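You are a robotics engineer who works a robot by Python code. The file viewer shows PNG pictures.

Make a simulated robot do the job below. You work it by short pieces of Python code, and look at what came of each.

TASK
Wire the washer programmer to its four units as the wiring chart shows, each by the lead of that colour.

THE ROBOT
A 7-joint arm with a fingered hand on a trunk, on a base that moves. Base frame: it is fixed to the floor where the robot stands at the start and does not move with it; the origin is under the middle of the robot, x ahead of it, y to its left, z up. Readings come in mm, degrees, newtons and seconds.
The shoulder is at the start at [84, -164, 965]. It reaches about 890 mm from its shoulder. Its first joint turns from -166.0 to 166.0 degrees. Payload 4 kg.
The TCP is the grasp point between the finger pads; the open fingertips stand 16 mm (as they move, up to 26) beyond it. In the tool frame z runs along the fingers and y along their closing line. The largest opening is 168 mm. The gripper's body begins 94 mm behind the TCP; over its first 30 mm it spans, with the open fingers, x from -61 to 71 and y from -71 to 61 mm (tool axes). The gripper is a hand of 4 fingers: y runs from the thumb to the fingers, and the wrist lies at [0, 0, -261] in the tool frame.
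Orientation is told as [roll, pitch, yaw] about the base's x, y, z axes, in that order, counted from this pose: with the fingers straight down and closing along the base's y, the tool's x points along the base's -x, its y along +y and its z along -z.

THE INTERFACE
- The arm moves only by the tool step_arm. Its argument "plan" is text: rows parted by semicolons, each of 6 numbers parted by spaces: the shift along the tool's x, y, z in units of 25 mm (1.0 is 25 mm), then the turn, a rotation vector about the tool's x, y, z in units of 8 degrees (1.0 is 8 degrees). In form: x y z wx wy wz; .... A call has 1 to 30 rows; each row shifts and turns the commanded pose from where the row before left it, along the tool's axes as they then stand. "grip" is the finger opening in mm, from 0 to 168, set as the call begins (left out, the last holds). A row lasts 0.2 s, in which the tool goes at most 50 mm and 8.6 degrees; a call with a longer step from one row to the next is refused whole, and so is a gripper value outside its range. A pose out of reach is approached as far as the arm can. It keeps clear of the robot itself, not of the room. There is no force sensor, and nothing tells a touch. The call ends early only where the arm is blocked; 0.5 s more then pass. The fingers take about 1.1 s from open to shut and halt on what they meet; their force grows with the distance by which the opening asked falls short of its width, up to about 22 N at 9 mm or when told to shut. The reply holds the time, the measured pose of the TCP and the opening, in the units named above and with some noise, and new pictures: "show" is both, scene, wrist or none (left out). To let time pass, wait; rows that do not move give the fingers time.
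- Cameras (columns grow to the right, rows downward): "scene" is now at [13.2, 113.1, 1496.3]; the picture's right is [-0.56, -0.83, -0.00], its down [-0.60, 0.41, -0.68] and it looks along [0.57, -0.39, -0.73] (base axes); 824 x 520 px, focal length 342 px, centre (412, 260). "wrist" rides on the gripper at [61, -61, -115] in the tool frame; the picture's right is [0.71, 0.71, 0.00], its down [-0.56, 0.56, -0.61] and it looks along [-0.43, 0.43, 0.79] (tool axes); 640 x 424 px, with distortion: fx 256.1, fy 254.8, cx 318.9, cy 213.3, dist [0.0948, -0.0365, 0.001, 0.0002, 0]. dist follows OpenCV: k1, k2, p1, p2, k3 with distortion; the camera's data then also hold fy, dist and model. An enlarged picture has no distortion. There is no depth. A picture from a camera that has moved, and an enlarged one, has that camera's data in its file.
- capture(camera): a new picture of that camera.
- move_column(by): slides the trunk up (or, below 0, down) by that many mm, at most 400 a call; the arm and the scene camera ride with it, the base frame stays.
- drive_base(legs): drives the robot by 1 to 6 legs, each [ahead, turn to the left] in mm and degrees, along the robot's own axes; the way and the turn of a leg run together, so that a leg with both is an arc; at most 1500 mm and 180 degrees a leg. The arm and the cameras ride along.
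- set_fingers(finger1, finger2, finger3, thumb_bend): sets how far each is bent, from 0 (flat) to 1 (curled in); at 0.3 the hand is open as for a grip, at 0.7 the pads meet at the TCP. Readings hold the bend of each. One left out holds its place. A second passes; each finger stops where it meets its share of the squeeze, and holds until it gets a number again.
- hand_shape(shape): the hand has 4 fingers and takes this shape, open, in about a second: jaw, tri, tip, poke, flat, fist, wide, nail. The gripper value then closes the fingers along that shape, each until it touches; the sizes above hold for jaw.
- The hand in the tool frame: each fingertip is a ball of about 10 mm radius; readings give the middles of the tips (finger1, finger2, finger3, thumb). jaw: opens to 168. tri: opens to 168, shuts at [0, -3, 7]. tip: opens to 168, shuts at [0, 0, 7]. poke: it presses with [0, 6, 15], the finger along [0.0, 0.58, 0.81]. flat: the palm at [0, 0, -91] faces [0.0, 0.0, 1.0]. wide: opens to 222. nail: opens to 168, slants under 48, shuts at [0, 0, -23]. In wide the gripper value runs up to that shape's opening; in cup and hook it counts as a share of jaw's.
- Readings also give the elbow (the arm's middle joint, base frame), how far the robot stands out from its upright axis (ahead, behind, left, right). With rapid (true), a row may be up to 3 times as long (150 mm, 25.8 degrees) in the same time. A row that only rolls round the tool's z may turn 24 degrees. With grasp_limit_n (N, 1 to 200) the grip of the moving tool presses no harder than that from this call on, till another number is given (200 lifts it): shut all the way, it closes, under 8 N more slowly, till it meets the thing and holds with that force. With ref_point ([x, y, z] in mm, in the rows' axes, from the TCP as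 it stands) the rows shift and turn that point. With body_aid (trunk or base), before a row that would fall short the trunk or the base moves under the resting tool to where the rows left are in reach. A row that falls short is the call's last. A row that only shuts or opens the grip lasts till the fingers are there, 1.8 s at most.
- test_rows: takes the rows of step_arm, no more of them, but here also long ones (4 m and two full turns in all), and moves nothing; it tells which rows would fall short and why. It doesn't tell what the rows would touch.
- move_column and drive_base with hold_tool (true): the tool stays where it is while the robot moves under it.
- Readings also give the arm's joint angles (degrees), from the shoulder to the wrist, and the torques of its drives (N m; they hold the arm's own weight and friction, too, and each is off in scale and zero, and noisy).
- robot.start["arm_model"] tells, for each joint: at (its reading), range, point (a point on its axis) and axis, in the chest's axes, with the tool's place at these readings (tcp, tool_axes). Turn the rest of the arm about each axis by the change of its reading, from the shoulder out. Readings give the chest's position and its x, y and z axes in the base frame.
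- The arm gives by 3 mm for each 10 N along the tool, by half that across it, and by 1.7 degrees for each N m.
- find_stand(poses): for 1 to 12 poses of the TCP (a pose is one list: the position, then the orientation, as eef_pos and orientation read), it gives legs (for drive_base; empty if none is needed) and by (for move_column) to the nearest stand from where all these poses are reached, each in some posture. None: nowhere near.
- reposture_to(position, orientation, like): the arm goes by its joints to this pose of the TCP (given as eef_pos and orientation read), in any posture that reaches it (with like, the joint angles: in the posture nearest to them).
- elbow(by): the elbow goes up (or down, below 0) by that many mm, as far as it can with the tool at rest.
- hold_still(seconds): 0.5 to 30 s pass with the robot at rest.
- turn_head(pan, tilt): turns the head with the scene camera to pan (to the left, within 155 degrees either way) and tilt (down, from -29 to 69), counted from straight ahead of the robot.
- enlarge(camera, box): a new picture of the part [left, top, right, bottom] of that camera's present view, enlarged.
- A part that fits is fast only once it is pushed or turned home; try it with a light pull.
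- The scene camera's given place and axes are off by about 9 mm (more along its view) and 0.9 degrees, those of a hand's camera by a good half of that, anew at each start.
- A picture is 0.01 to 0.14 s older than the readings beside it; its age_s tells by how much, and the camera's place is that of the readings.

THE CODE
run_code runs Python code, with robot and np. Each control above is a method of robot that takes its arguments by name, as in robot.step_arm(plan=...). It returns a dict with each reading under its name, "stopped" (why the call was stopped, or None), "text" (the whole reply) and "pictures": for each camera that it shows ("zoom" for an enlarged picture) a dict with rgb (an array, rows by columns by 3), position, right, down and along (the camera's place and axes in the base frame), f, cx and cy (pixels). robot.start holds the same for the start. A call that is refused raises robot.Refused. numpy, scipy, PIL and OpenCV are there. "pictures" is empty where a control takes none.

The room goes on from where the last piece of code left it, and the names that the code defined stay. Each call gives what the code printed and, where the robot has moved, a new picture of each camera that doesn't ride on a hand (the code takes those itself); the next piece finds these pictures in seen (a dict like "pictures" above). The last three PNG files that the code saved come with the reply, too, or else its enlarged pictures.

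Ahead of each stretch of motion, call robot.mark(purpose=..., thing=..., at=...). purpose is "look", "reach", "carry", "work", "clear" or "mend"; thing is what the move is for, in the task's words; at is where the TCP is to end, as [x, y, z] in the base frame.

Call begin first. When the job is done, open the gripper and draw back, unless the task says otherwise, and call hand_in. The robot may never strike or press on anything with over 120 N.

Request:
begin()

```text
The code runs in /workdir/runs/start0.
clock: 0.0
eef_pos: [291.4, -254.1, 1199.8]
orientation: [-0.1, 0.0, -0.1]
finger_gap: 167.5
shape: jaw
bend: [0.3, 0.3, 0.3, 0.3]
fingertips: [[93.0, 0.5, 7.0], [0.5, 93.1, 7.5], [-92.3, -0.1, 6.6], [-0.4, -92.7, 7.1]]
joint angles: [81.7, -58.5, -11.9, 77.1, 0.0, 114.7, -113.1]
joint torques: [0.25, 0.65, -4.59, -5.43, -0.03, -0.06, -0.06]
elbow: [69.7, -157.0, 1307.2]
trunk travel left (down, up): [-528.0, 62.0]
robot x, y, heading: [-2.9, 1.7, 0.3]
stands out: [397.0, 255.0, 267.0, 358.0]
chest position: [-0.2, -0.0, 1043.2]
chest axes: [[1.0, 0.0, 0.0], [0.0, 1.0, 0.0], [0.0, 0.0, 1.0]]
head pan, tilt: [-34.3, 46.8]
at 0 s; pictures: scene
```

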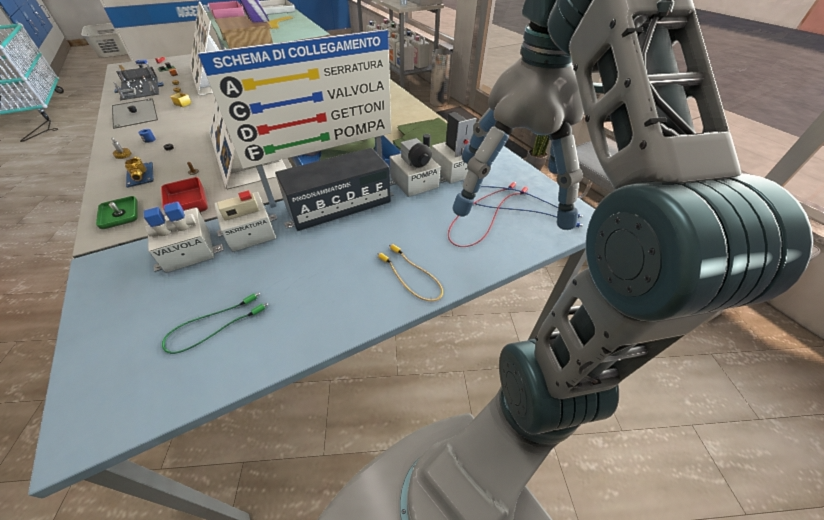

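```python
import numpy as np, cv2, json
from PIL import Image
print(robot.start.keys())
print(robot.start['arm_model'])
for k,v in robot.start['pictures'].items():
    print(k,{a:b for a,b in v.items() if a!='rgb'})
def save(p,name):
    Image.fromarray(np.asarray(p['rgb']).astype(np.uint8)).save(name)
r=robot.enlarge(camera='scene',box=[130,160,290,280]); save(r['pictures']['zoom'],'a.png'); print(r['text'])
r=robot.enlarge(camera='scene',box=[260,130,420,250]); save(r['pictures']['zoom'],'b.png')
r=robot.enlarge(camera='scene',box=[380,100,600,260]); save(r['pictures']['zoom'],'c.png')
print({a:b for a,b in r['pictures']['zoom'].items() if a!='rgb'}, r['pictures']['zoom']['rgb'].shape)
```

```text
dict_keys(['stopped', 'text', 'clock', 'eef_pos', 'orientation', 'finger_gap', 'shape', 'bend', 'fingertips', 'joint angles', 'joint torques', 'elbow', 'trunk travel left (down, up)', 'robot x, y, heading', 'stands out', 'chest position', 'chest axes', 'head pan, tilt', 'pictures', 'arm_model'])
{'at': [81.68, -58.54, -11.86, 77.14, 0.0, 114.72, -113.14], 'range': [[-164.0, 164.0], [-135.0, 135.0], [-84.0, 118.0], [2.0, 147.0], [-84.0, 84.0], [-115.0, 115.0], [-172.0, 172.0]], 'point': [[60.0, 0.0, -159.7], [84.0, -164.2, -79.7], [84.0, -164.2, 0.1], [66.8, -156.8, 264.1], [229.7, -226.4, 385.3], [292.2, -253.2, 416.6], [292.2, -253.2, 346.6]], 'axis': [[0.0, 0.0, -1.0], [0.0, 0.0, -1.0], [0.3931, 0.9195, -0.0001], [0.3931, 0.9195, -0.0001], [0.3846, -0.1644, -0.9083], [0.393, 0.9195, -0.0001], [0.0, -0.0001, -1.0]], 'slides': [False, False, False, False, False, False, False], 'tcp': [292.2, -253.2, 155.8], 'tool_axes': [[-1.0, -0.0001, 0.0], [-0.0001, 1.0, -0.0001], [0.0, -0.0001, -1.0]]}
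scene {'position': array([  13.2,  113.1, 1496.3]), 'right': array([-5.629e-01, -8.265e-01, -1.000e-04]), 'down': array([-0.6024,  0.4104, -0.6846]), 'along': array([ 0.5659, -0.3854, -0.7289]), 'f': 342.1, 'cx': 412.0, 'cy': 260.0, 'age_s': 0.118}
wrist {'position': array([ 230.8, -314.9, 1316.1]), 'right': array([-7.075e-01,  7.068e-01, -4.000e-04]), 'down': array([0.5575, 0.5585, 0.6143]), 'along': array([ 0.4343,  0.4344, -0.7891]), 'f': 256.1, 'cx': 318.9, 'cy': 213.3, 'fy': 254.8, 'dist': array([ 0.0948, -0.0365,  0.001 ,  0.0002,  0.    ]), 'model': 'radial', 'age_s': 0.133}
4.33 times; it has an f, cx and cy of its own
{'position': array([  13.2,  113.1, 1496.3]), 'right': array([-5.629e-01, -8.265e-01, -1.000e-04]), 'down': array([-0.6024,  0.4104, -0.6846]), 'along': array([ 0.5659, -0.3854, -0.7289]), 'f': 1111.8, 'cx': 158.5, 'cy': 520.0, 'age_s': 0.118} (520, 824, 3)
at 0 s; pictures: a.png, b.png, c.png
```

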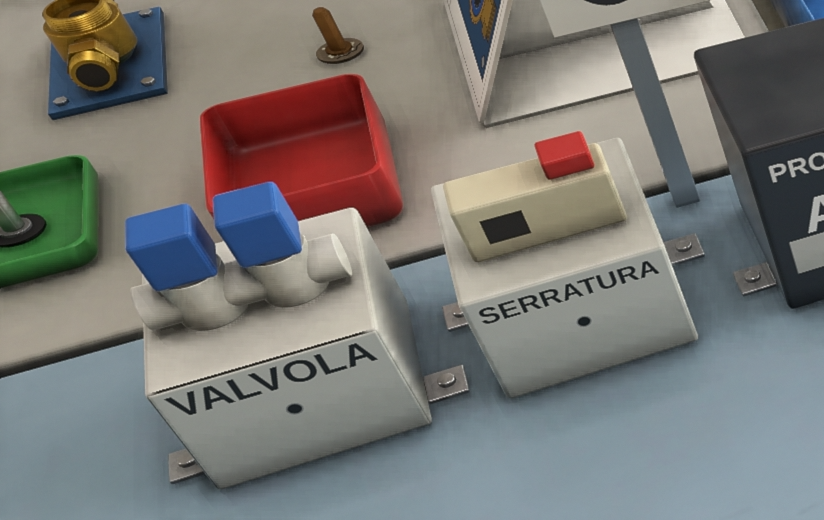

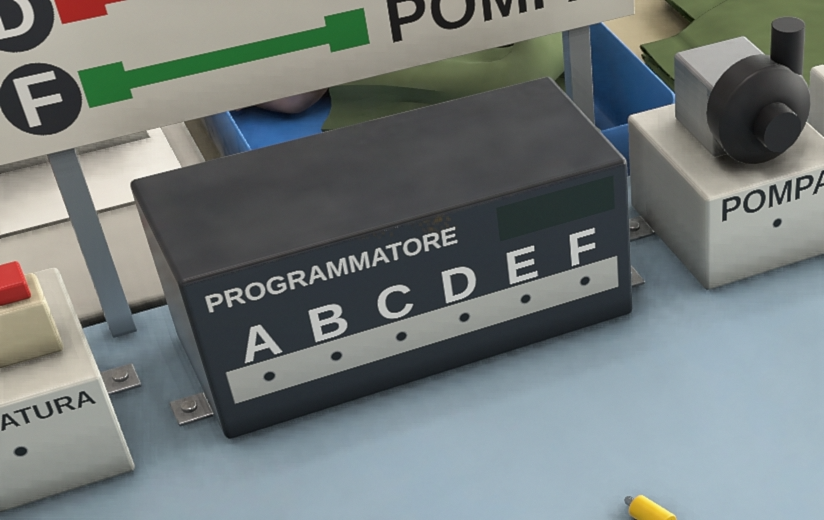

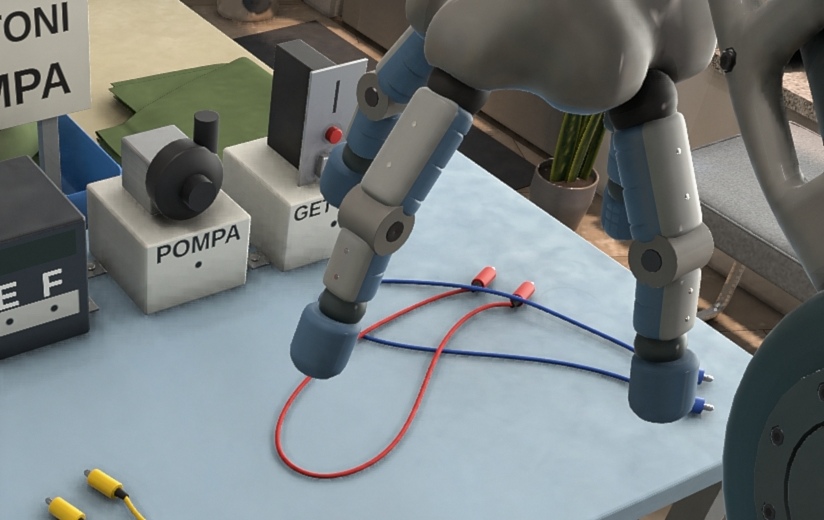

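```python
r=robot.enlarge(camera='scene',box=[350,225,460,310]); save(r['pictures']['zoom'],'a.png'); zy=r['pictures']['zoom']
r=robot.enlarge(camera='scene',box=[190,20,410,180]); save(r['pictures']['zoom'],'b.png')
r=robot.capture(camera='wrist'); w0=r['pictures']['wrist']; save(w0,'c.png')
```

```text
at 0 s; pictures: a.png, b.png, c.png
```

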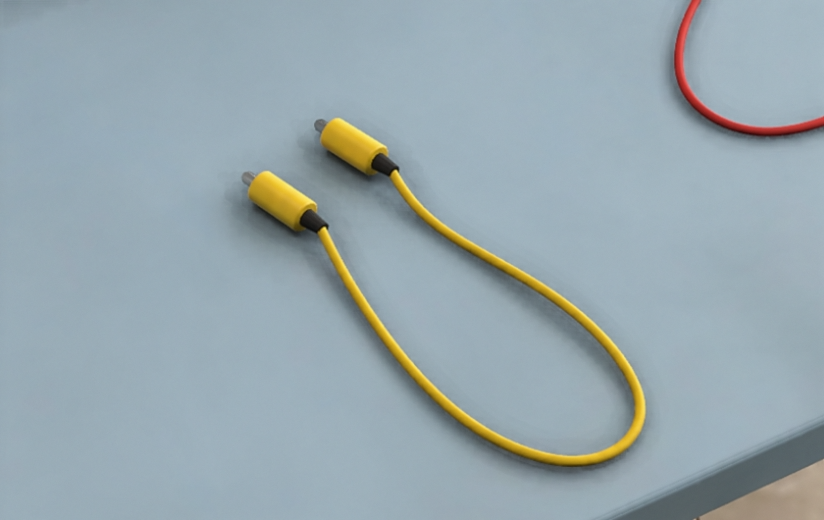

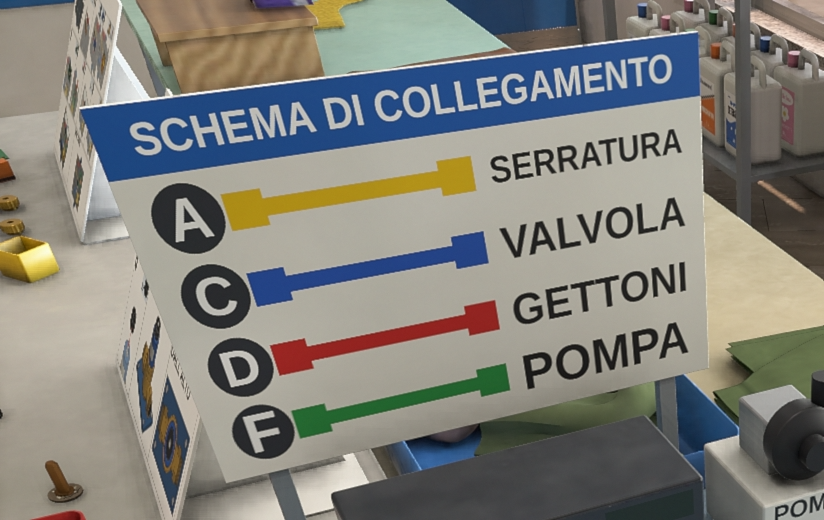

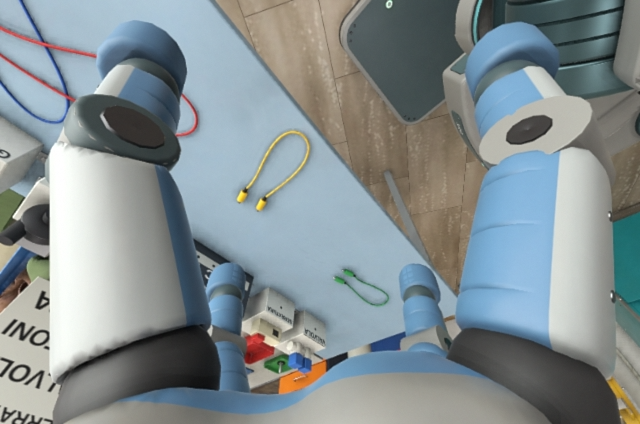

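```python
def ray(p,u,v):
    if 'dist' in p and p.get('dist') is not None:
        K=np.array([[p['f'],0,p['cx']],[0,p.get('fy',p['f']),p['cy']],[0,0,1.]])
        x,y=cv2.undistortPoints(np.array([[[u,v]]],float),K,np.array(p['dist'],float))[0,0]
    else:
        x=(u-p['cx'])/p['f']; y=(v-p['cy'])/p.get('fy',p['f'])
    d=np.array(p['along'])+x*np.array(p['right'])+y*np.array(p['down'])
    return np.array(p['position'],float), d/np.linalg.norm(d)
def onz(p,u,v,z):
    o,d=ray(p,u,v); return o+d*(z-o[2])/d[2]
def proj(p,X):
    X=np.array(X,float)-p['position']
    c=np.array([X@p['right'],X@p['down'],X@p['along']])
    x,y=c[0]/c[2],c[1]/c[2]
    if 'dist' in p and p.get('dist') is not None:
        k1,k2,p1,p2,k3=p['dist']; r2=x*x+y*y; s=1+k1*r2+k2*r2*r2+k3*r2**3
        x,y=x*s+2*p1*x*y+p2*(r2+2*x*x), y*s+p1*(r2+2*y*y)+2*p2*x*y
    return np.array([p['cx']+p['f']*x,p['cy']+p.get('fy',p['f'])*y])
def tri(obs):
    A=np.zeros((3,3));b=np.zeros(3);rs=[]
    for p,u,v in obs:
        o,d=ray(p,u,v); M=np.eye(3)-np.outer(d,d); A+=M;b+=M@o; rs.append((o,M))
    X=np.linalg.solve(A,b)
    return X,[round(float(np.linalg.norm(M@(X-o))),1) for o,M in rs]
np.set_printoptions(precision=1,suppress=True)
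def zoom(cam,box,name=None):
    z=robot.enlarge(camera=cam,box=[int(b) for b in box])['pictures']['zoom']
    if name: save(z,name)
    return z
s0=robot.start['pictures']['scene']
wy=zoom('wrist',[210,120,340,220],'a.png')
wg=zoom('wrist',[235,255,400,375],'b.png')
zg=zoom('scene',[150,275,290,365],'c.png')
print(wy['rgb'].shape)
```

```text
(422, 640, 3)
at 0 s; pictures: a.png, b.png, c.png
```

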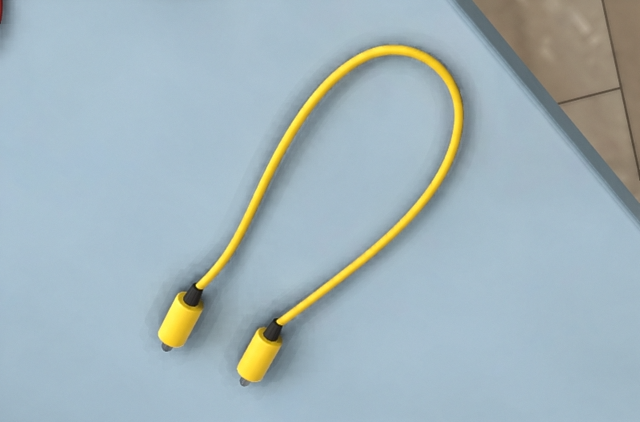

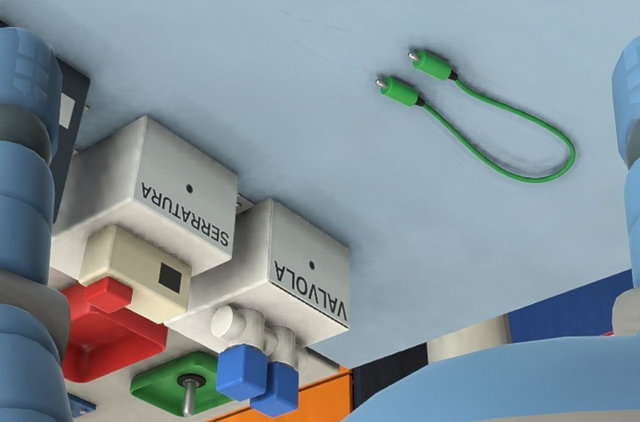

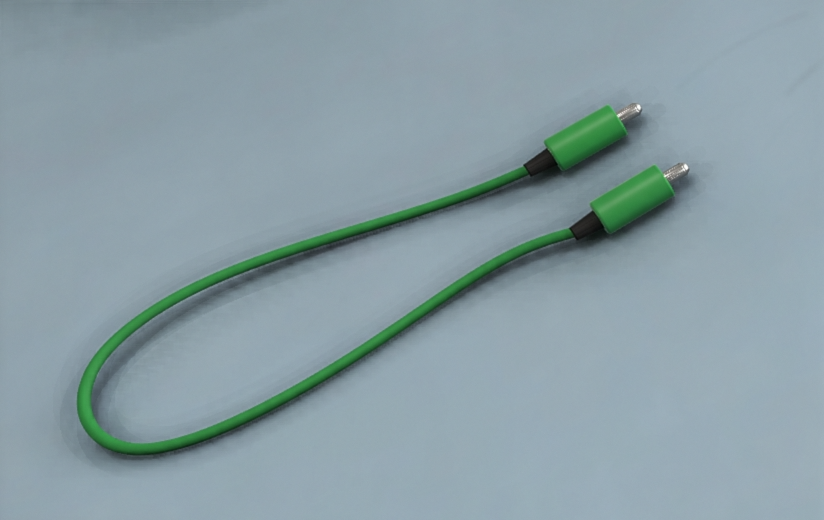

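```python
za=zoom('scene',[130,160,290,280]); zb=zoom('scene',[260,130,420,250]); zc=zoom('scene',[380,100,600,260])
pairs={'y1tip':[(zy,247,177),(wy,244,383)],'y2tip':[(zy,319,124),(wy,166,348)],
'y1boot':[(zy,324,228),(wy,279,322)],'y2boot':[(zy,395,171),(wy,199,286)],
'g1tip':[(zg,640,107),(wg,378,82)],'g2tip':[(zg,687,167),(wg,411,54)],
'g1boot':[(zg,527,170),(wg,425,104)],'g2boot':[(zg,573,233),(wg,458,79)],
'valv':[(za,294,408),(wg,311,265)],'serr':[(za,584,321),(wg,190,188)],
'serrBR':[(za,697,339),(wg,146,116)],'serrBL':[(za,510,397),(wg,238,175)],'valvBR':[(za,431,424),(wg,271,198)],'valvBL':[(za,222,488),(wg,349,248)]}
for k,o in pairs.items(): print(k,*tri(o))
```

```text
y1tip [ 576.8 -164.   856.6] [0.7, 0.7]
y2tip [ 587.1 -206.4  856.5] [0.7, 0.7]
y1boot [ 532.2 -175.2  857.3] [0.9, 0.9]
y2boot [ 542.2 -217.   858.9] [0.9, 0.9]
g1tip [620.  131.6 855.6] [2.3, 2.3]
g2tip [580.1 125.5 855.1] [2.4, 2.4]
g1boot [612.5 178.1 856.3] [2.9, 2.9]
g2boot [572.8 171.8 856.7] [2.3, 2.3]
valv [814.9 249.3 887.7] [4.4, 4.4]
serr [794.4  91.4 889.5] [3.8, 3.8]
serrBR [790.1  35.6 849.8] [2.9, 2.9]
serrBL [803.4 147.4 848.4] [4.2, 4.2]
valvBR [809.1 192.8 847.5] [3.4, 3.4]
valvBL [819.5 304.  848.9] [4.8, 4.8]
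at 0 s; pictures: 011_zoom.png, 012_zoom.png, 013_zoom.png
```

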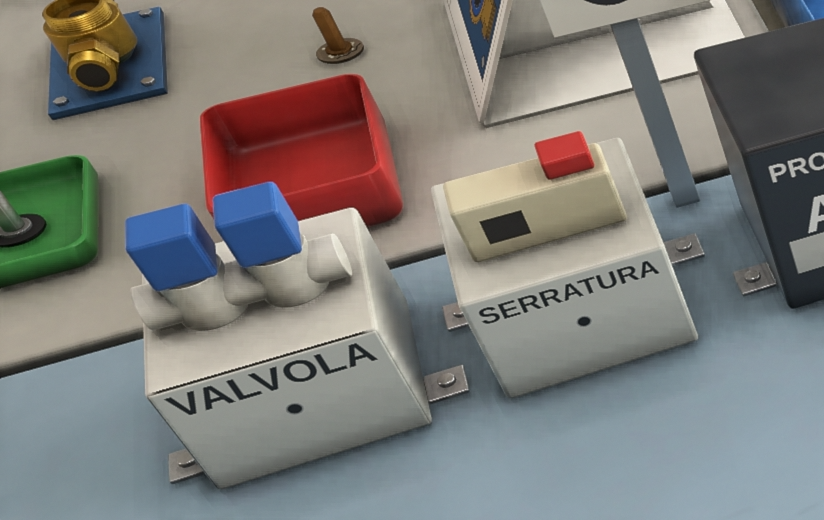

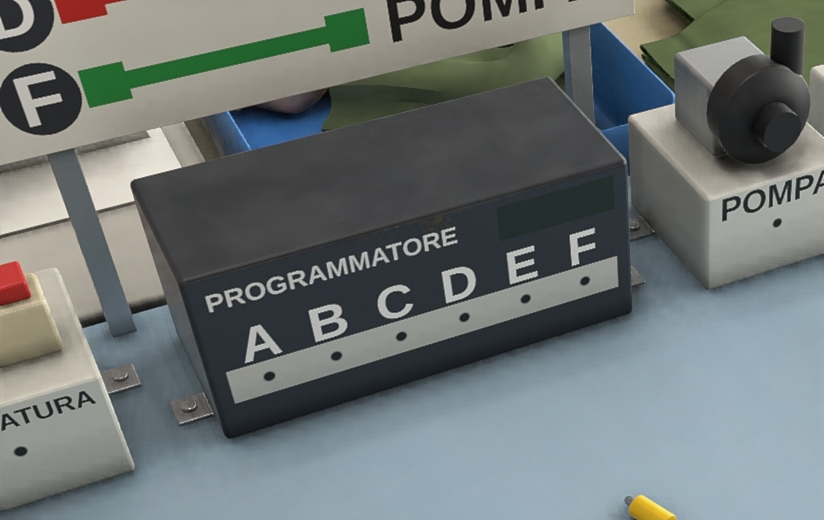

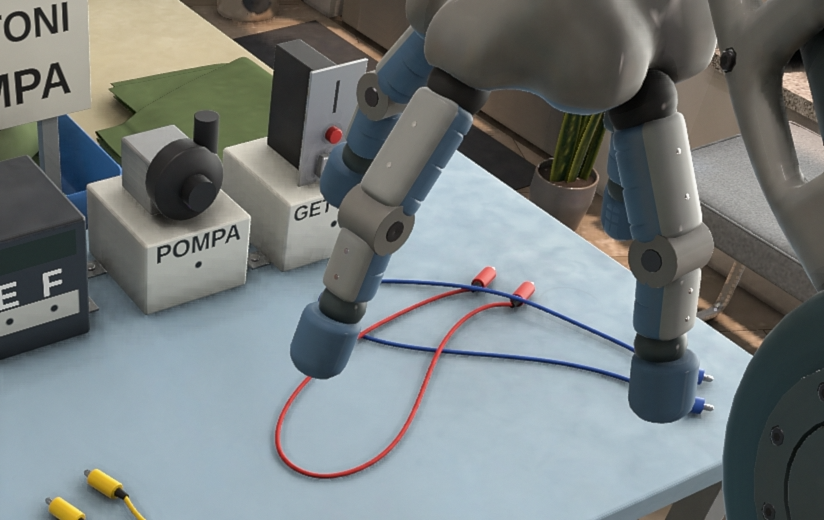

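```python
ZT=849
for k,(p,u,v) in {'progBL':(zb,229,438),'progBR':(zb,632,313),'pompaBL':(zc,147,313),'pompaBR':(zc,246,283),'getBL':(zc,283,271),
 'tableNL':(s0,29,490),'tableNR':(zc,765,362),'tableedge':(zy,824,417),'tableedge2':(zy,612,520),'tableFL':(s0,74,257)}.items(): print(k,onz(p,u,v,ZT))
for k,(p,u,v) in {'red1':(zc,485,276),'red2':(zc,524,292),'blue1tip':(zc,712,378),'blue2tip':(zc,712,408),'redloop':(zc,310,474),'bluex':(zc,440,351)}.items(): print(k,onz(p,u,v,ZT+8))
def onplane(p,u,v,P,n):
    o,d=ray(p,u,v); return o+d*((np.array(P)-o)@n)/(d@n)
A_=onz(zb,229,438,ZT);B_=onz(zb,632,313,ZT); t=(B_-A_)/np.linalg.norm(B_-A_); n=np.array([-t[1],t[0],0]); print(n*100,np.degrees(np.arctan2(n[1],n[0])))
for k,(u,v) in zip('ABCDEF',[(269,376),(336,356),(401,336),(464,317),(525,299),(585,281)]): print(k,onplane(zb,u,v,A_,n))
print('top',onplane(zb,184,283,A_,n))
print('pompa',onplane(zc,198,264,onz(zc,147,313,ZT),n), 'top',onplane(zc,146,240,onz(zc,147,313,ZT),n))
print('get',onplane(zc,333,224,onz(zc,283,271,ZT),n))
# cable lengths
def L(p,pts): 
    P=np.array([onz(p,u,v,ZT+3) for u,v in pts]); return np.linalg.norm(np.diff(P,axis=0),axis=1).sum()
print('yellow',L(zy,[(324,228),(350,285),(400,355),(460,415),(520,450),(580,461),(620,447),(640,410),(630,372),(590,325),(530,283),(460,243),(420,212),(395,171)]))
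print('green',L(zg,[(527,170),(450,200),(350,231),(250,264),(170,300),(110,345),(85,400),(100,437),(145,449),(220,429),(320,378),(420,313),(490,266),(540,241),(573,233)]))
wr=zoom('wrist',[0,0,210,140],'a.png')
zr=zoom('scene',[440,165,600,260],'b.png')
```

```text
progBL [789.6 -25.9 849. ]
progBR [ 754.7 -312.7  849. ]
pompaBL [ 749.2 -374.7  849. ]
pompaBR [ 734.9 -484.2  849. ]
getBL [ 730.4 -527.8  849. ]
tableNL [443.9 557.2 849. ]
tableNR [ 366.2 -803.6  849. ]
tableedge [ 345.4 -286.9  849. ]
tableedge2 [ 353.3 -189.5  849. ]
tableFL [1022.8  496.   849. ]
red1 [ 601.8 -680.3  857. ]
red2 [ 561.1 -692.1  857. ]
blue1tip [ 374.6 -733.3  857. ]
blue2tip [ 348.7 -698.8  857. ]
redloop [ 482.3 -356.9  857. ]
bluex [ 540.  -559.1  857. ]
[ 99.3 -12.1   0. ] -6.931217182537308
A [785.3 -60.9 887.6]
B [ 780.  -104.6  887.5]
C [ 774.7 -148.5  887.9]
D [ 769.4 -192.1  888. ]
E [ 764.1 -235.5  887.8]
F [ 758.7 -279.3  887.9]
top [789.2 -28.9 970.6]
pompa [ 742.6 -429.5  887.7] top [ 749.3 -374.4  930.5]
get [ 723.8 -582.4  887.4]
yellow 370.7552010832109
green 370.011937464697
at 0 s; pictures: a.png, b.png
```

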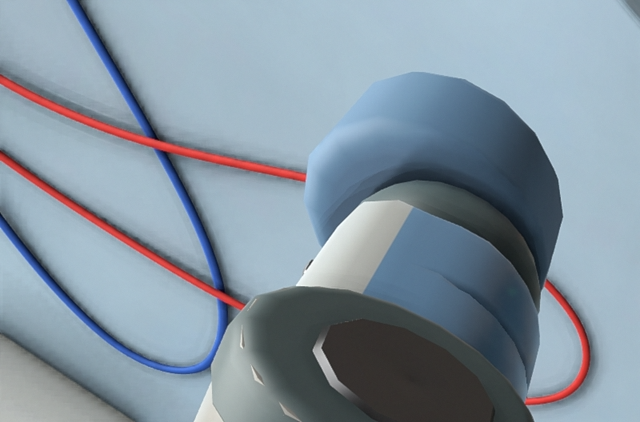

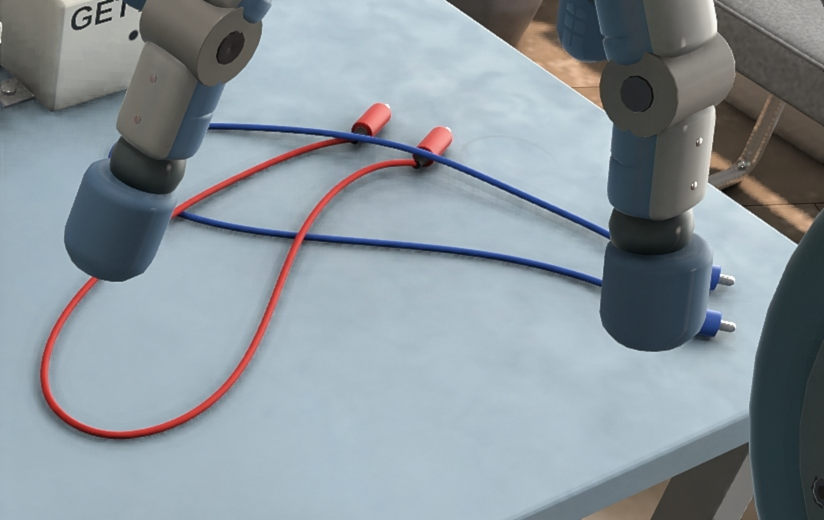

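```python
robot.mark(purpose='reach',thing='yellow lead plug',at=[555,-170,858])
r=robot.hand_shape(shape='tip'); print(r['text'])
z=zoom('scene',[420,30,660,250],'a.png')
w=robot.capture(camera='wrist')['pictures']['wrist']; save(w,'b.png')
```

```text
clock: 0.9
eef_pos: [291.4, -254.1, 1199.8]
orientation: [-0.1, 0.0, -0.1]
finger_gap: 167.5
shape: tip
bend: [0.08, 0.3, 0.08, 0.3]
fingertips: [[120.8, -0.6, -9.9], [0.5, 93.1, 7.5], [-120.1, 0.1, -10.0], [-0.4, -92.7, 7.1]]
joint angles: [81.7, -58.5, -11.9, 77.1, 0.0, 114.7, -113.1]
joint torques: [0.42, 0.57, -4.43, -5.35, -0.02, -0.06, -0.06]
elbow: [69.7, -157.0, 1307.2]
trunk travel left (down, up): [-528.0, 62.0]
robot x, y, heading: [-2.9, 1.7, 0.3]
stands out: [427.0, 255.0, 267.0, 358.0]
chest position: [-0.2, -0.0, 1043.2]
chest axes: [[1.0, 0.0, 0.0], [0.0, 1.0, 0.0001], [0.0, -0.0001, 1.0]]
head pan, tilt: [-34.3, 46.8]
at 1 s; pictures: scene, a.png, b.png
```

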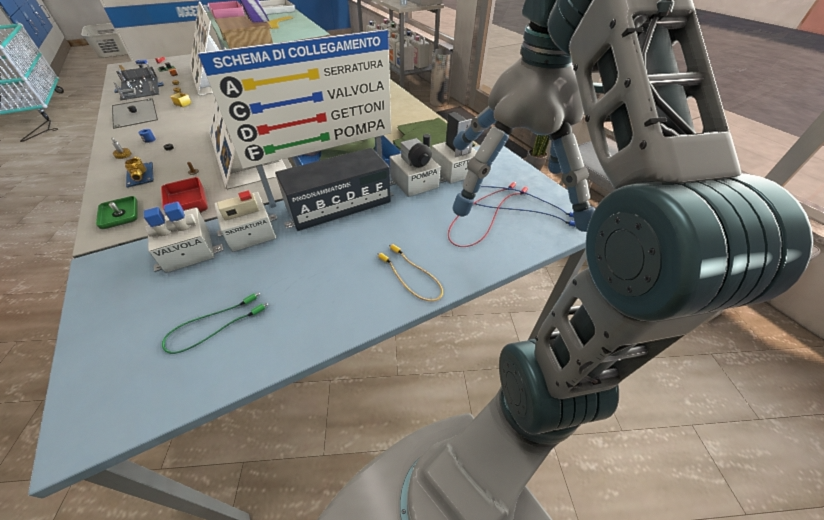

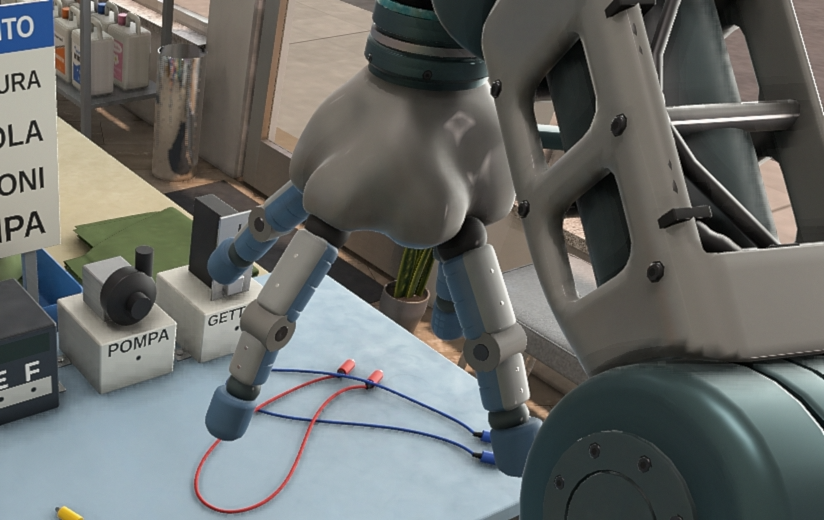

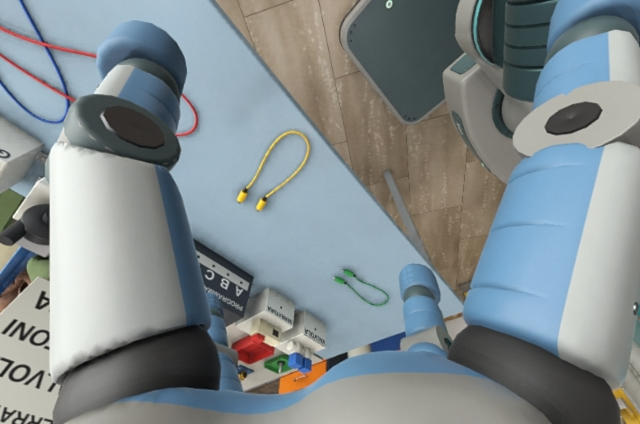

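```python
r=robot.set_fingers(finger1=1.0,finger3=0.0); print(r['text'])
z=zoom('scene',[420,30,660,250],'a.png')
w=robot.capture(camera='wrist')['pictures']['wrist']; save(w,'b.png')
```

```text
clock: 2.2
eef_pos: [291.4, -254.1, 1199.8]
orientation: [-0.1, 0.0, -0.1]
finger_gap: 110.6
shape: fingers
bend: [0.34, 0.3, 0.01, 0.3]
fingertips: [[84.2, 0.0, 10.4], [0.5, 93.1, 7.5], [-125.6, -0.3, -15.1], [-0.4, -92.7, 7.1]]
joint angles: [81.7, -58.5, -11.9, 77.1, 0.0, 114.7, -113.1]
joint torques: [0.47, 0.55, -4.52, -5.29, -0.04, -0.07, -0.04]
elbow: [69.7, -157.0, 1307.2]
trunk travel left (down, up): [-528.0, 62.0]
robot x, y, heading: [-2.9, 1.7, 0.3]
stands out: [432.0, 255.0, 267.0, 358.0]
chest position: [-0.2, -0.0, 1043.2]
chest axes: [[1.0, 0.0, 0.0], [0.0, 1.0, 0.0001], [0.0, -0.0001, 1.0]]
head pan, tilt: [-34.3, 46.8]
at 2 s; pictures: scene, a.png, b.png
```

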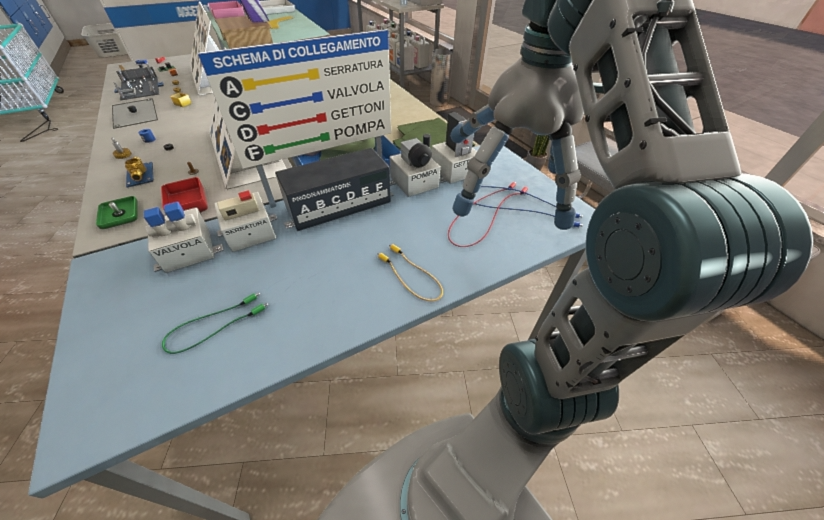

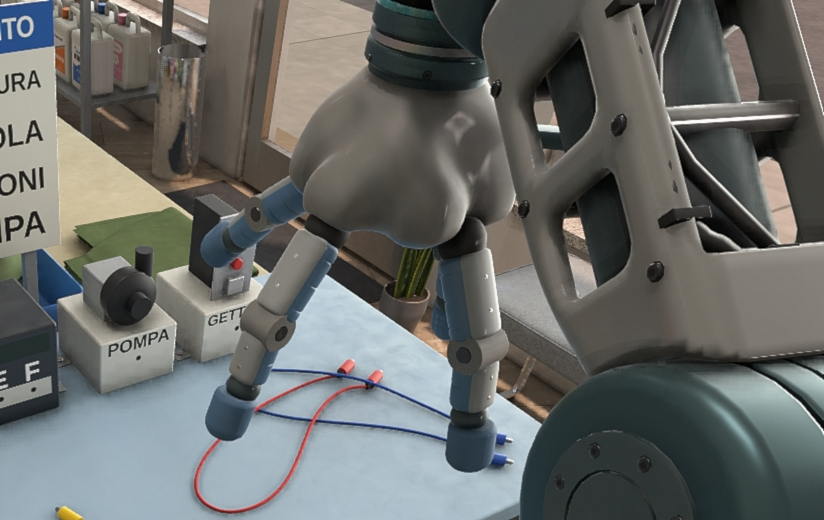

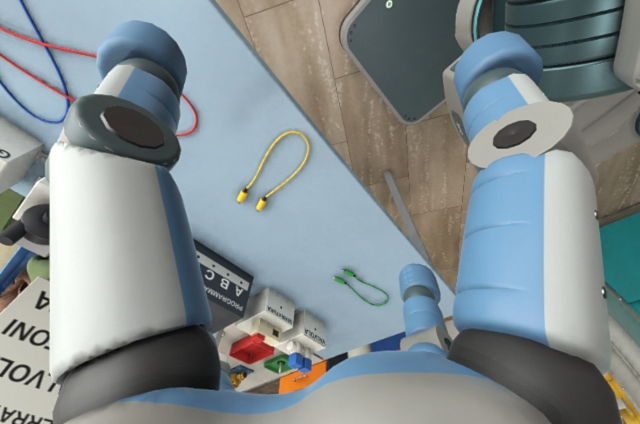

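```python
r=robot.capture(camera='wrist'); print(r['text']); print(r.keys())
r=robot.set_fingers(finger1=1.0); print(r['clock'],r['bend'],r['fingertips'],r['finger_gap'])
z=zoom('scene',[420,30,660,250],'a.png')
w=robot.capture(camera='wrist')['pictures']['wrist']; save(w,'b.png')
```

```text
taken
dict_keys(['stopped', 'text', 'taken', 'pictures'])
3.5 [0.55, 0.3, 0.01, 0.3] [[38.7, 0.5, 13.2], [0.5, 93.1, 7.5], [-125.6, -0.3, -15.1], [-0.4, -92.7, 7.1]] 86.1
at 4 s; pictures: scene, a.png, b.png
```

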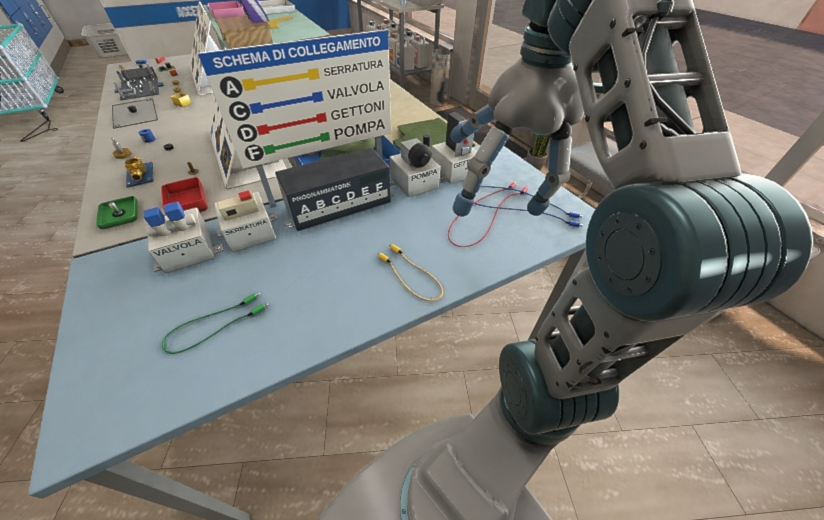

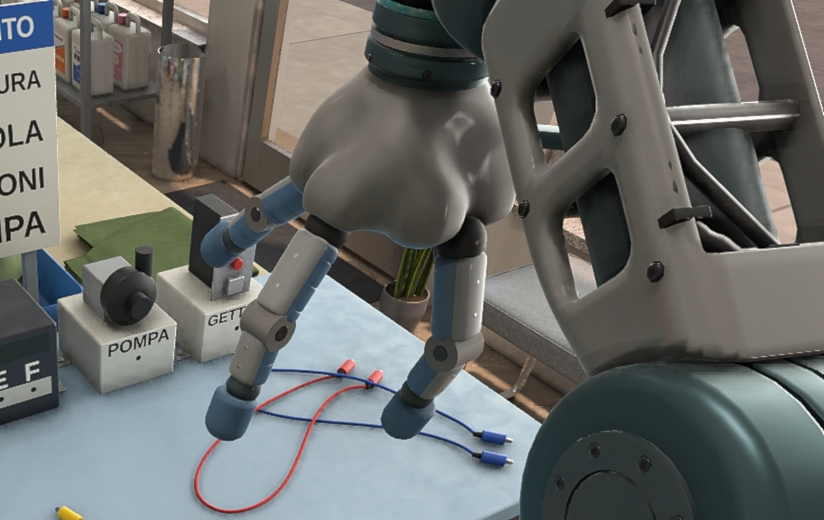

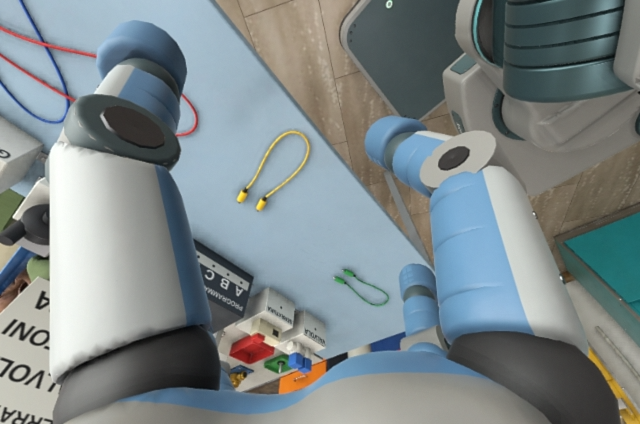

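```python
zr2=zoom('scene',[440,165,600,260],'c.png')
for i in range(2):
    r=robot.hold_still(seconds=1.0); print(r['clock'],r['bend'],r['fingertips'],r['finger_gap'])
z=zoom('scene',[420,30,660,250],'a.png')
w=robot.capture(camera='wrist')['pictures']['wrist']; save(w,'b.png')
```

```text
4.5 [0.75, 0.3, 0.01, 0.3] [[2.2, -0.8, -0.1], [0.5, 93.1, 7.5], [-125.6, -0.3, -15.1], [-0.4, -92.7, 7.1]] 78.6
5.5 [0.88, 0.3, 0.01, 0.3] [[-22.4, -0.4, -24.8], [0.5, 93.1, 7.5], [-125.6, -0.3, -15.1], [-0.4, -92.7, 7.1]] 85.5
at 6 s; pictures: scene, c.png, a.png, b.png
```

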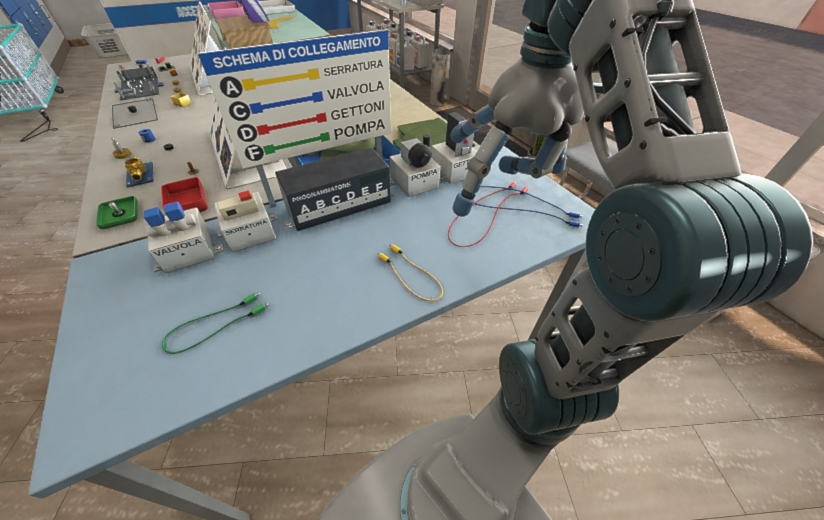

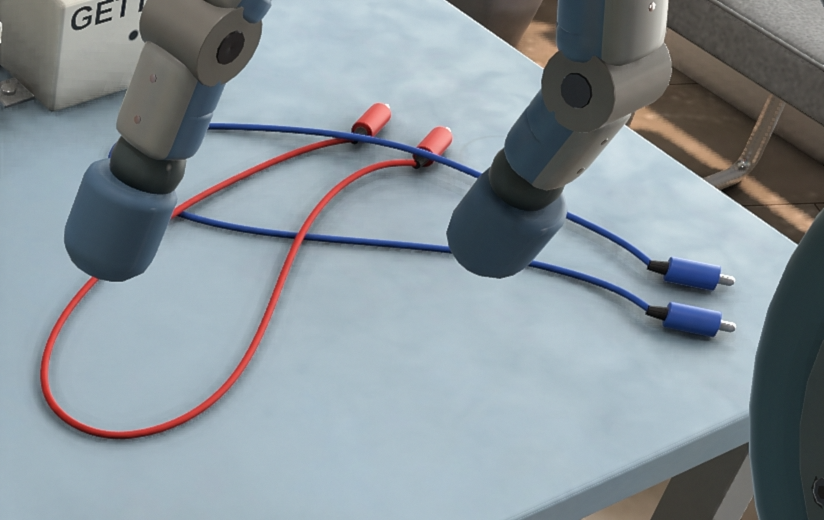

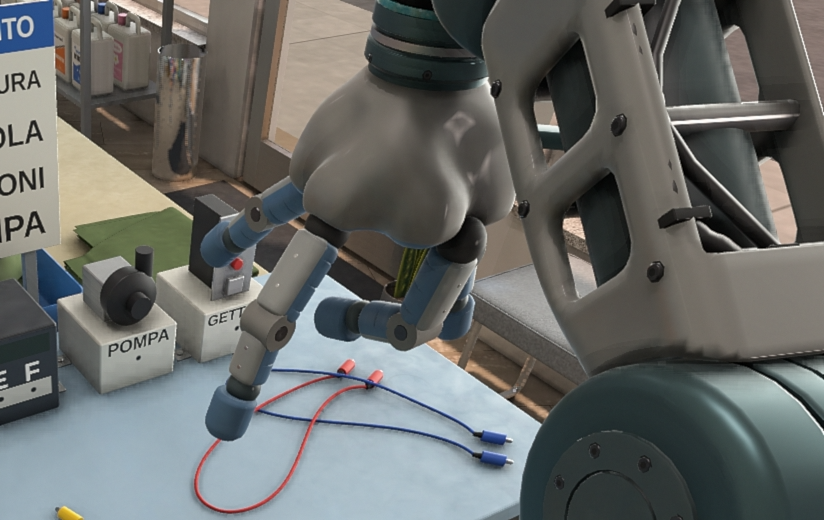

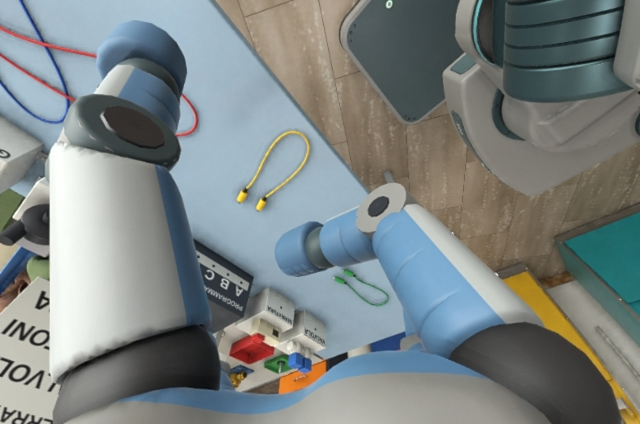

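```python
r=robot.hold_still(seconds=1.0); print(r['clock'],r['bend'],r['fingertips'],r['finger_gap'])
zh=zoom('scene',[440,80,620,230],'a.png')
w=robot.capture(camera='wrist')['pictures']['wrist']; save(w,'b.png')
```

```text
6.5 [0.94, 0.3, 0.01, 0.3] [[-24.3, -0.1, -38.1], [0.5, 93.1, 7.5], [-125.6, -0.3, -15.1], [-0.4, -92.7, 7.1]] 90.9
at 6 s; pictures: scene, a.png, b.png
```

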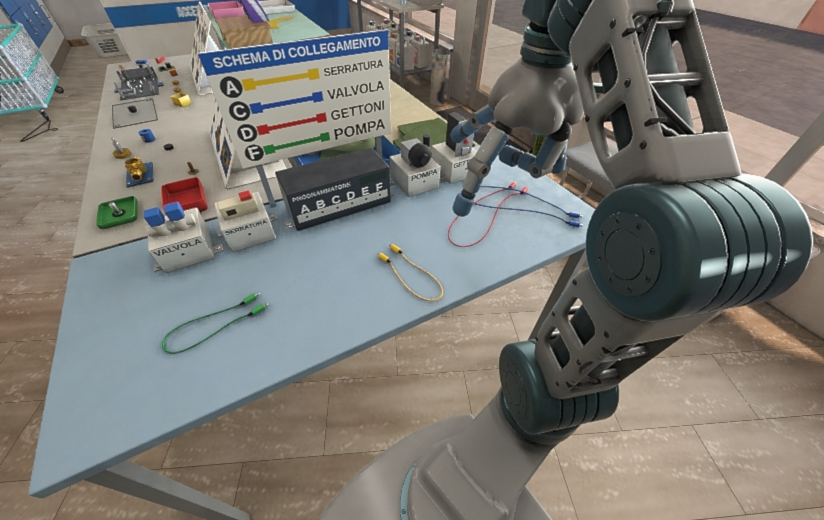

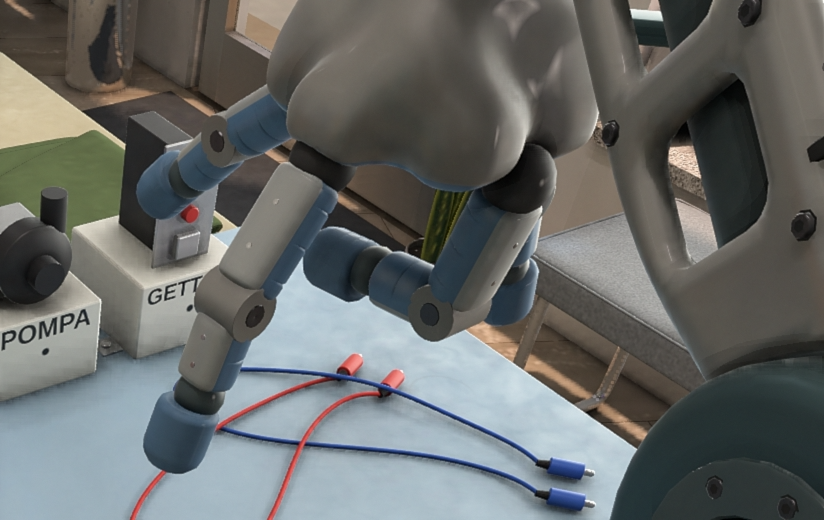

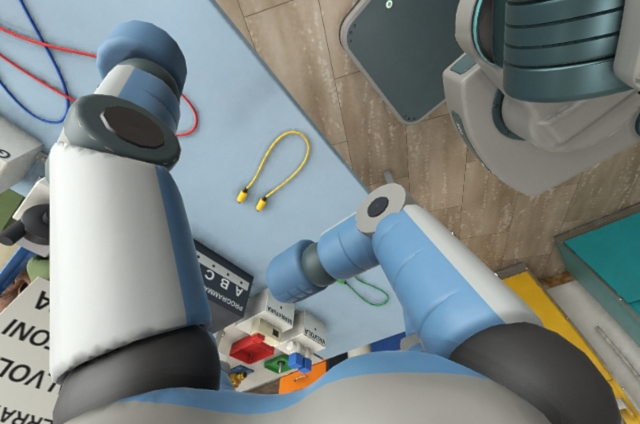

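```python
from scipy.spatial.transform import Rotation as Ro, Slerp
from scipy.optimize import least_squares
am=robot.start['arm_model']
Q0=np.array(am['at']);PT=np.array(am['point']);AX=np.array(am['axis']);AX/=np.linalg.norm(AX,axis=1)[:,None];RG=np.array(am['range'])
T0=np.array(am['tcp']);R0=np.diag([-1.,1,-1])
def fk(q,chest=np.array([0,0,1043.2]),hd=0.,full=False):
    R=np.eye(3);t=np.zeros(3);pts=[]
    for i in range(7):
        pts.append(R@PT[i]+t)
        Ri=Ro.from_rotvec(AX[i]*np.radians(q[i]-Q0[i])).as_matrix()
        t=R@(PT[i]-Ri@PT[i])+t; R=R@Ri
    H=Ro.from_euler('z',hd,degrees=True).as_matrix()
    p=H@(R@T0+t)+chest; Rt=H@R@R0
    if full: return p,Rt,[H@a+chest for a in pts]
    return p,Rt
def Rof(o): return Ro.from_euler('xyz',o,degrees=True).as_matrix()@R0
def oof(R): return Ro.from_matrix(R@R0.T).as_euler('xyz',degrees=True)
def ik(p,R,q0,chest=np.array([0,0,1043.2]),hd=0.,w=0.02):
    def f(q):
        a,B=fk(q,chest,hd); return np.r_[a-p,Ro.from_matrix(B@R.T).as_rotvec()*300,w*(q-q0)]
    s=least_squares(f,np.clip(q0,RG[:,0]+1,RG[:,1]-1),bounds=(RG[:,0],RG[:,1]))
    return s.x,np.linalg.norm(s.fun[:6])
TH=45.
def Rp(psi,th=TH,roll=0.):
    a=np.array([np.cos(np.radians(psi)),np.sin(np.radians(psi)),0]); up=Ro.from_rotvec(a*np.radians(roll)).apply([0,0,1.])
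    s,c=np.sin(np.radians(th)),np.cos(np.radians(th))
    z=a*s-up*c; x=a*c+up*s
    return np.c_[x,np.cross(z,x),z]
# plug size from green zoom
P=lambda p,u,v,z=857: onz(p,u,v,z)
print('dia',np.linalg.norm(P(zg,574,123)-P(zg,593,155)), np.linalg.norm(P(zg,621,184)-P(zg,641,217)))
print('tip,front,back,boot',[P(zg,*uv) for uv in [(689,166),(666,179),(599,219),(573,233)]])
pl={'y1':(P(zy,247,177),P(zy,324,228)),'y2':(P(zy,319,124),P(zy,395,171)),'g1':(P(zg,640,107),P(zg,527,170)),'g2':(P(zg,687,167),P(zg,573,233)),
'r1':(P(zr2,387,105),P(zr2,354,139)),'r2':(P(zr2,449,130),P(zr2,417,163)),'b1':(P(zr2,734,281),P(zr2,649,265)),'b2':(P(zr2,735,327),P(zr2,647,310))}
tg={}
for k,(a,b) in pl.items():
    d=a-b; psi=np.degrees(np.arctan2(d[1],d[0])); print(k,a,b,np.linalg.norm(d).round(1),psi.round(1)); tg[k]=((a+b)/2,psi,0)
for k,p,ro in [('A',[785,-61,888],0),('C',[775,-148,888],0),('D',[769,-192,888],0),('F',[759,-279,888],0),('P',[743,-429,888],-35),('G',[724,-582,888],35),('S',[794,91,888],0),('V',[815,249,888],-35)]:
    tg[k]=(np.array(p)-13*n,-7,ro)
for k,(p,psi,ro) in tg.items():
    R=Rp(psi,TH,ro); best=[]
    for q1 in (-40,20,80):
      for q7 in (-100,0,100):
        q,e=ik(p-9.5*R[:,2],R,np.array([q1,-q1,30,60,0,40,q7]),w=0.005); best.append((round(e,0),np.abs((q-RG.mean(1))/(RG[:,1]-RG[:,0])*2).max(),q))
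    best.sort(key=lambda b:(b[0],b[1])); print(k,best[0][0],best[0][2])
```

```text
dia 20.392333580619166 20.02425929858046
tip,front,back,boot [array([581.7, 124.9, 857. ]), array([580.6, 134.5, 857. ]), array([576.4, 161.9, 857. ]), array([575.6, 172.1, 857. ])]
y1 [ 577.3 -163.9  857. ] [ 533.6 -175.4  857. ] 45.2 14.7
y2 [ 587.5 -206.3  857. ] [ 544.8 -218.   857. ] 44.3 15.3
g1 [621.9 131.9 857. ] [615.8 178.5 857. ] 47.1 -82.6
g2 [581.6 125.7 857. ] [575.6 172.1 857. ] 46.8 -82.5
r1 [ 607.  -697.9  857. ] [ 592.4 -654.1  857. ] 46.1 -71.6
r2 [ 566.  -709.8  857. ] [ 553.  -667.8  857. ] 44.0 -72.8
b1 [ 373.4 -732.7  857. ] [ 409.7 -704.6  857. ] 45.9 -142.3
b2 [ 348.1 -699.9  857. ] [ 384.7 -671.6  857. ] 46.3 -142.3
y1 0.0 [-26.3  96.8  29.9 118.7 -48.   18.6  26.2]
y2 0.0 [-10.6  81.9  30.  118.7 -48.5  19.4  25.4]
g1 8.0 [-41.4   2.3  63.1  57.7  84.   52.5 137.7]
g2 0.0 [-59.6  24.9  57.9  67.7  76.7  49.8 143.3]
r1 0.0 [21.4 29.5 71.3 35.1 16.7 29.5 96.6]
r2 0.0 [15.3 41.5 70.5 36.4 12.8 28.5 95.3]
b1 75.0 [ 47.3  -1.4  76.2  28.7  67.7  41.2 120.5]
b2 48.0 [ 46.7  -1.5  75.4  30.5  72.3  42.5 118.6]
A 0.0 [-44.1  66.6  37.   92.  -11.    6.9  80.2]
C 0.0 [-36.   69.3  38.8  89.3 -18.6   9.6  73.9]
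D 0.0 [ 20.6  -1.6  25.8 111.3  -8.4  -1.4  81.3]
F 0.0 [ 28.9   0.3  30.3 104.1 -15.6   2.8  74.6]
P 0.0 [ 15.3  21.8  38.9  97.   -0.2 -10.4  45.1]
G 92.0 [ 59.3   0.9  79.5  22.9 -60.7  28.8 112.8]
S 0.0 [-58.9  61.8  39.8  86.9   2.9   8.3  92.5]
V 6.0 [-39.1  -1.   77.9  25.1  67.7  31.2  60.7]
at 6 s; pictures: none, as the robot has not moved
```

```python
zp=zoom('scene',[385,100,495,200],'a.png')
zv=zoom('scene',[135,180,280,275],'b.png')
print(robot.find_stand(poses=[list(tg[k][0]-9.5*Rp(tg[k][1],TH,tg[k][2])[:,2])+list(oof(Rp(tg[k][1],TH,tg[k][2]))) for k in ['y1','g1','r1','b1','b2','A','P','G','V','D']])['text'])
```

```text
legs: None
by: None
at 6 s; pictures: scene, a.png, b.png
```

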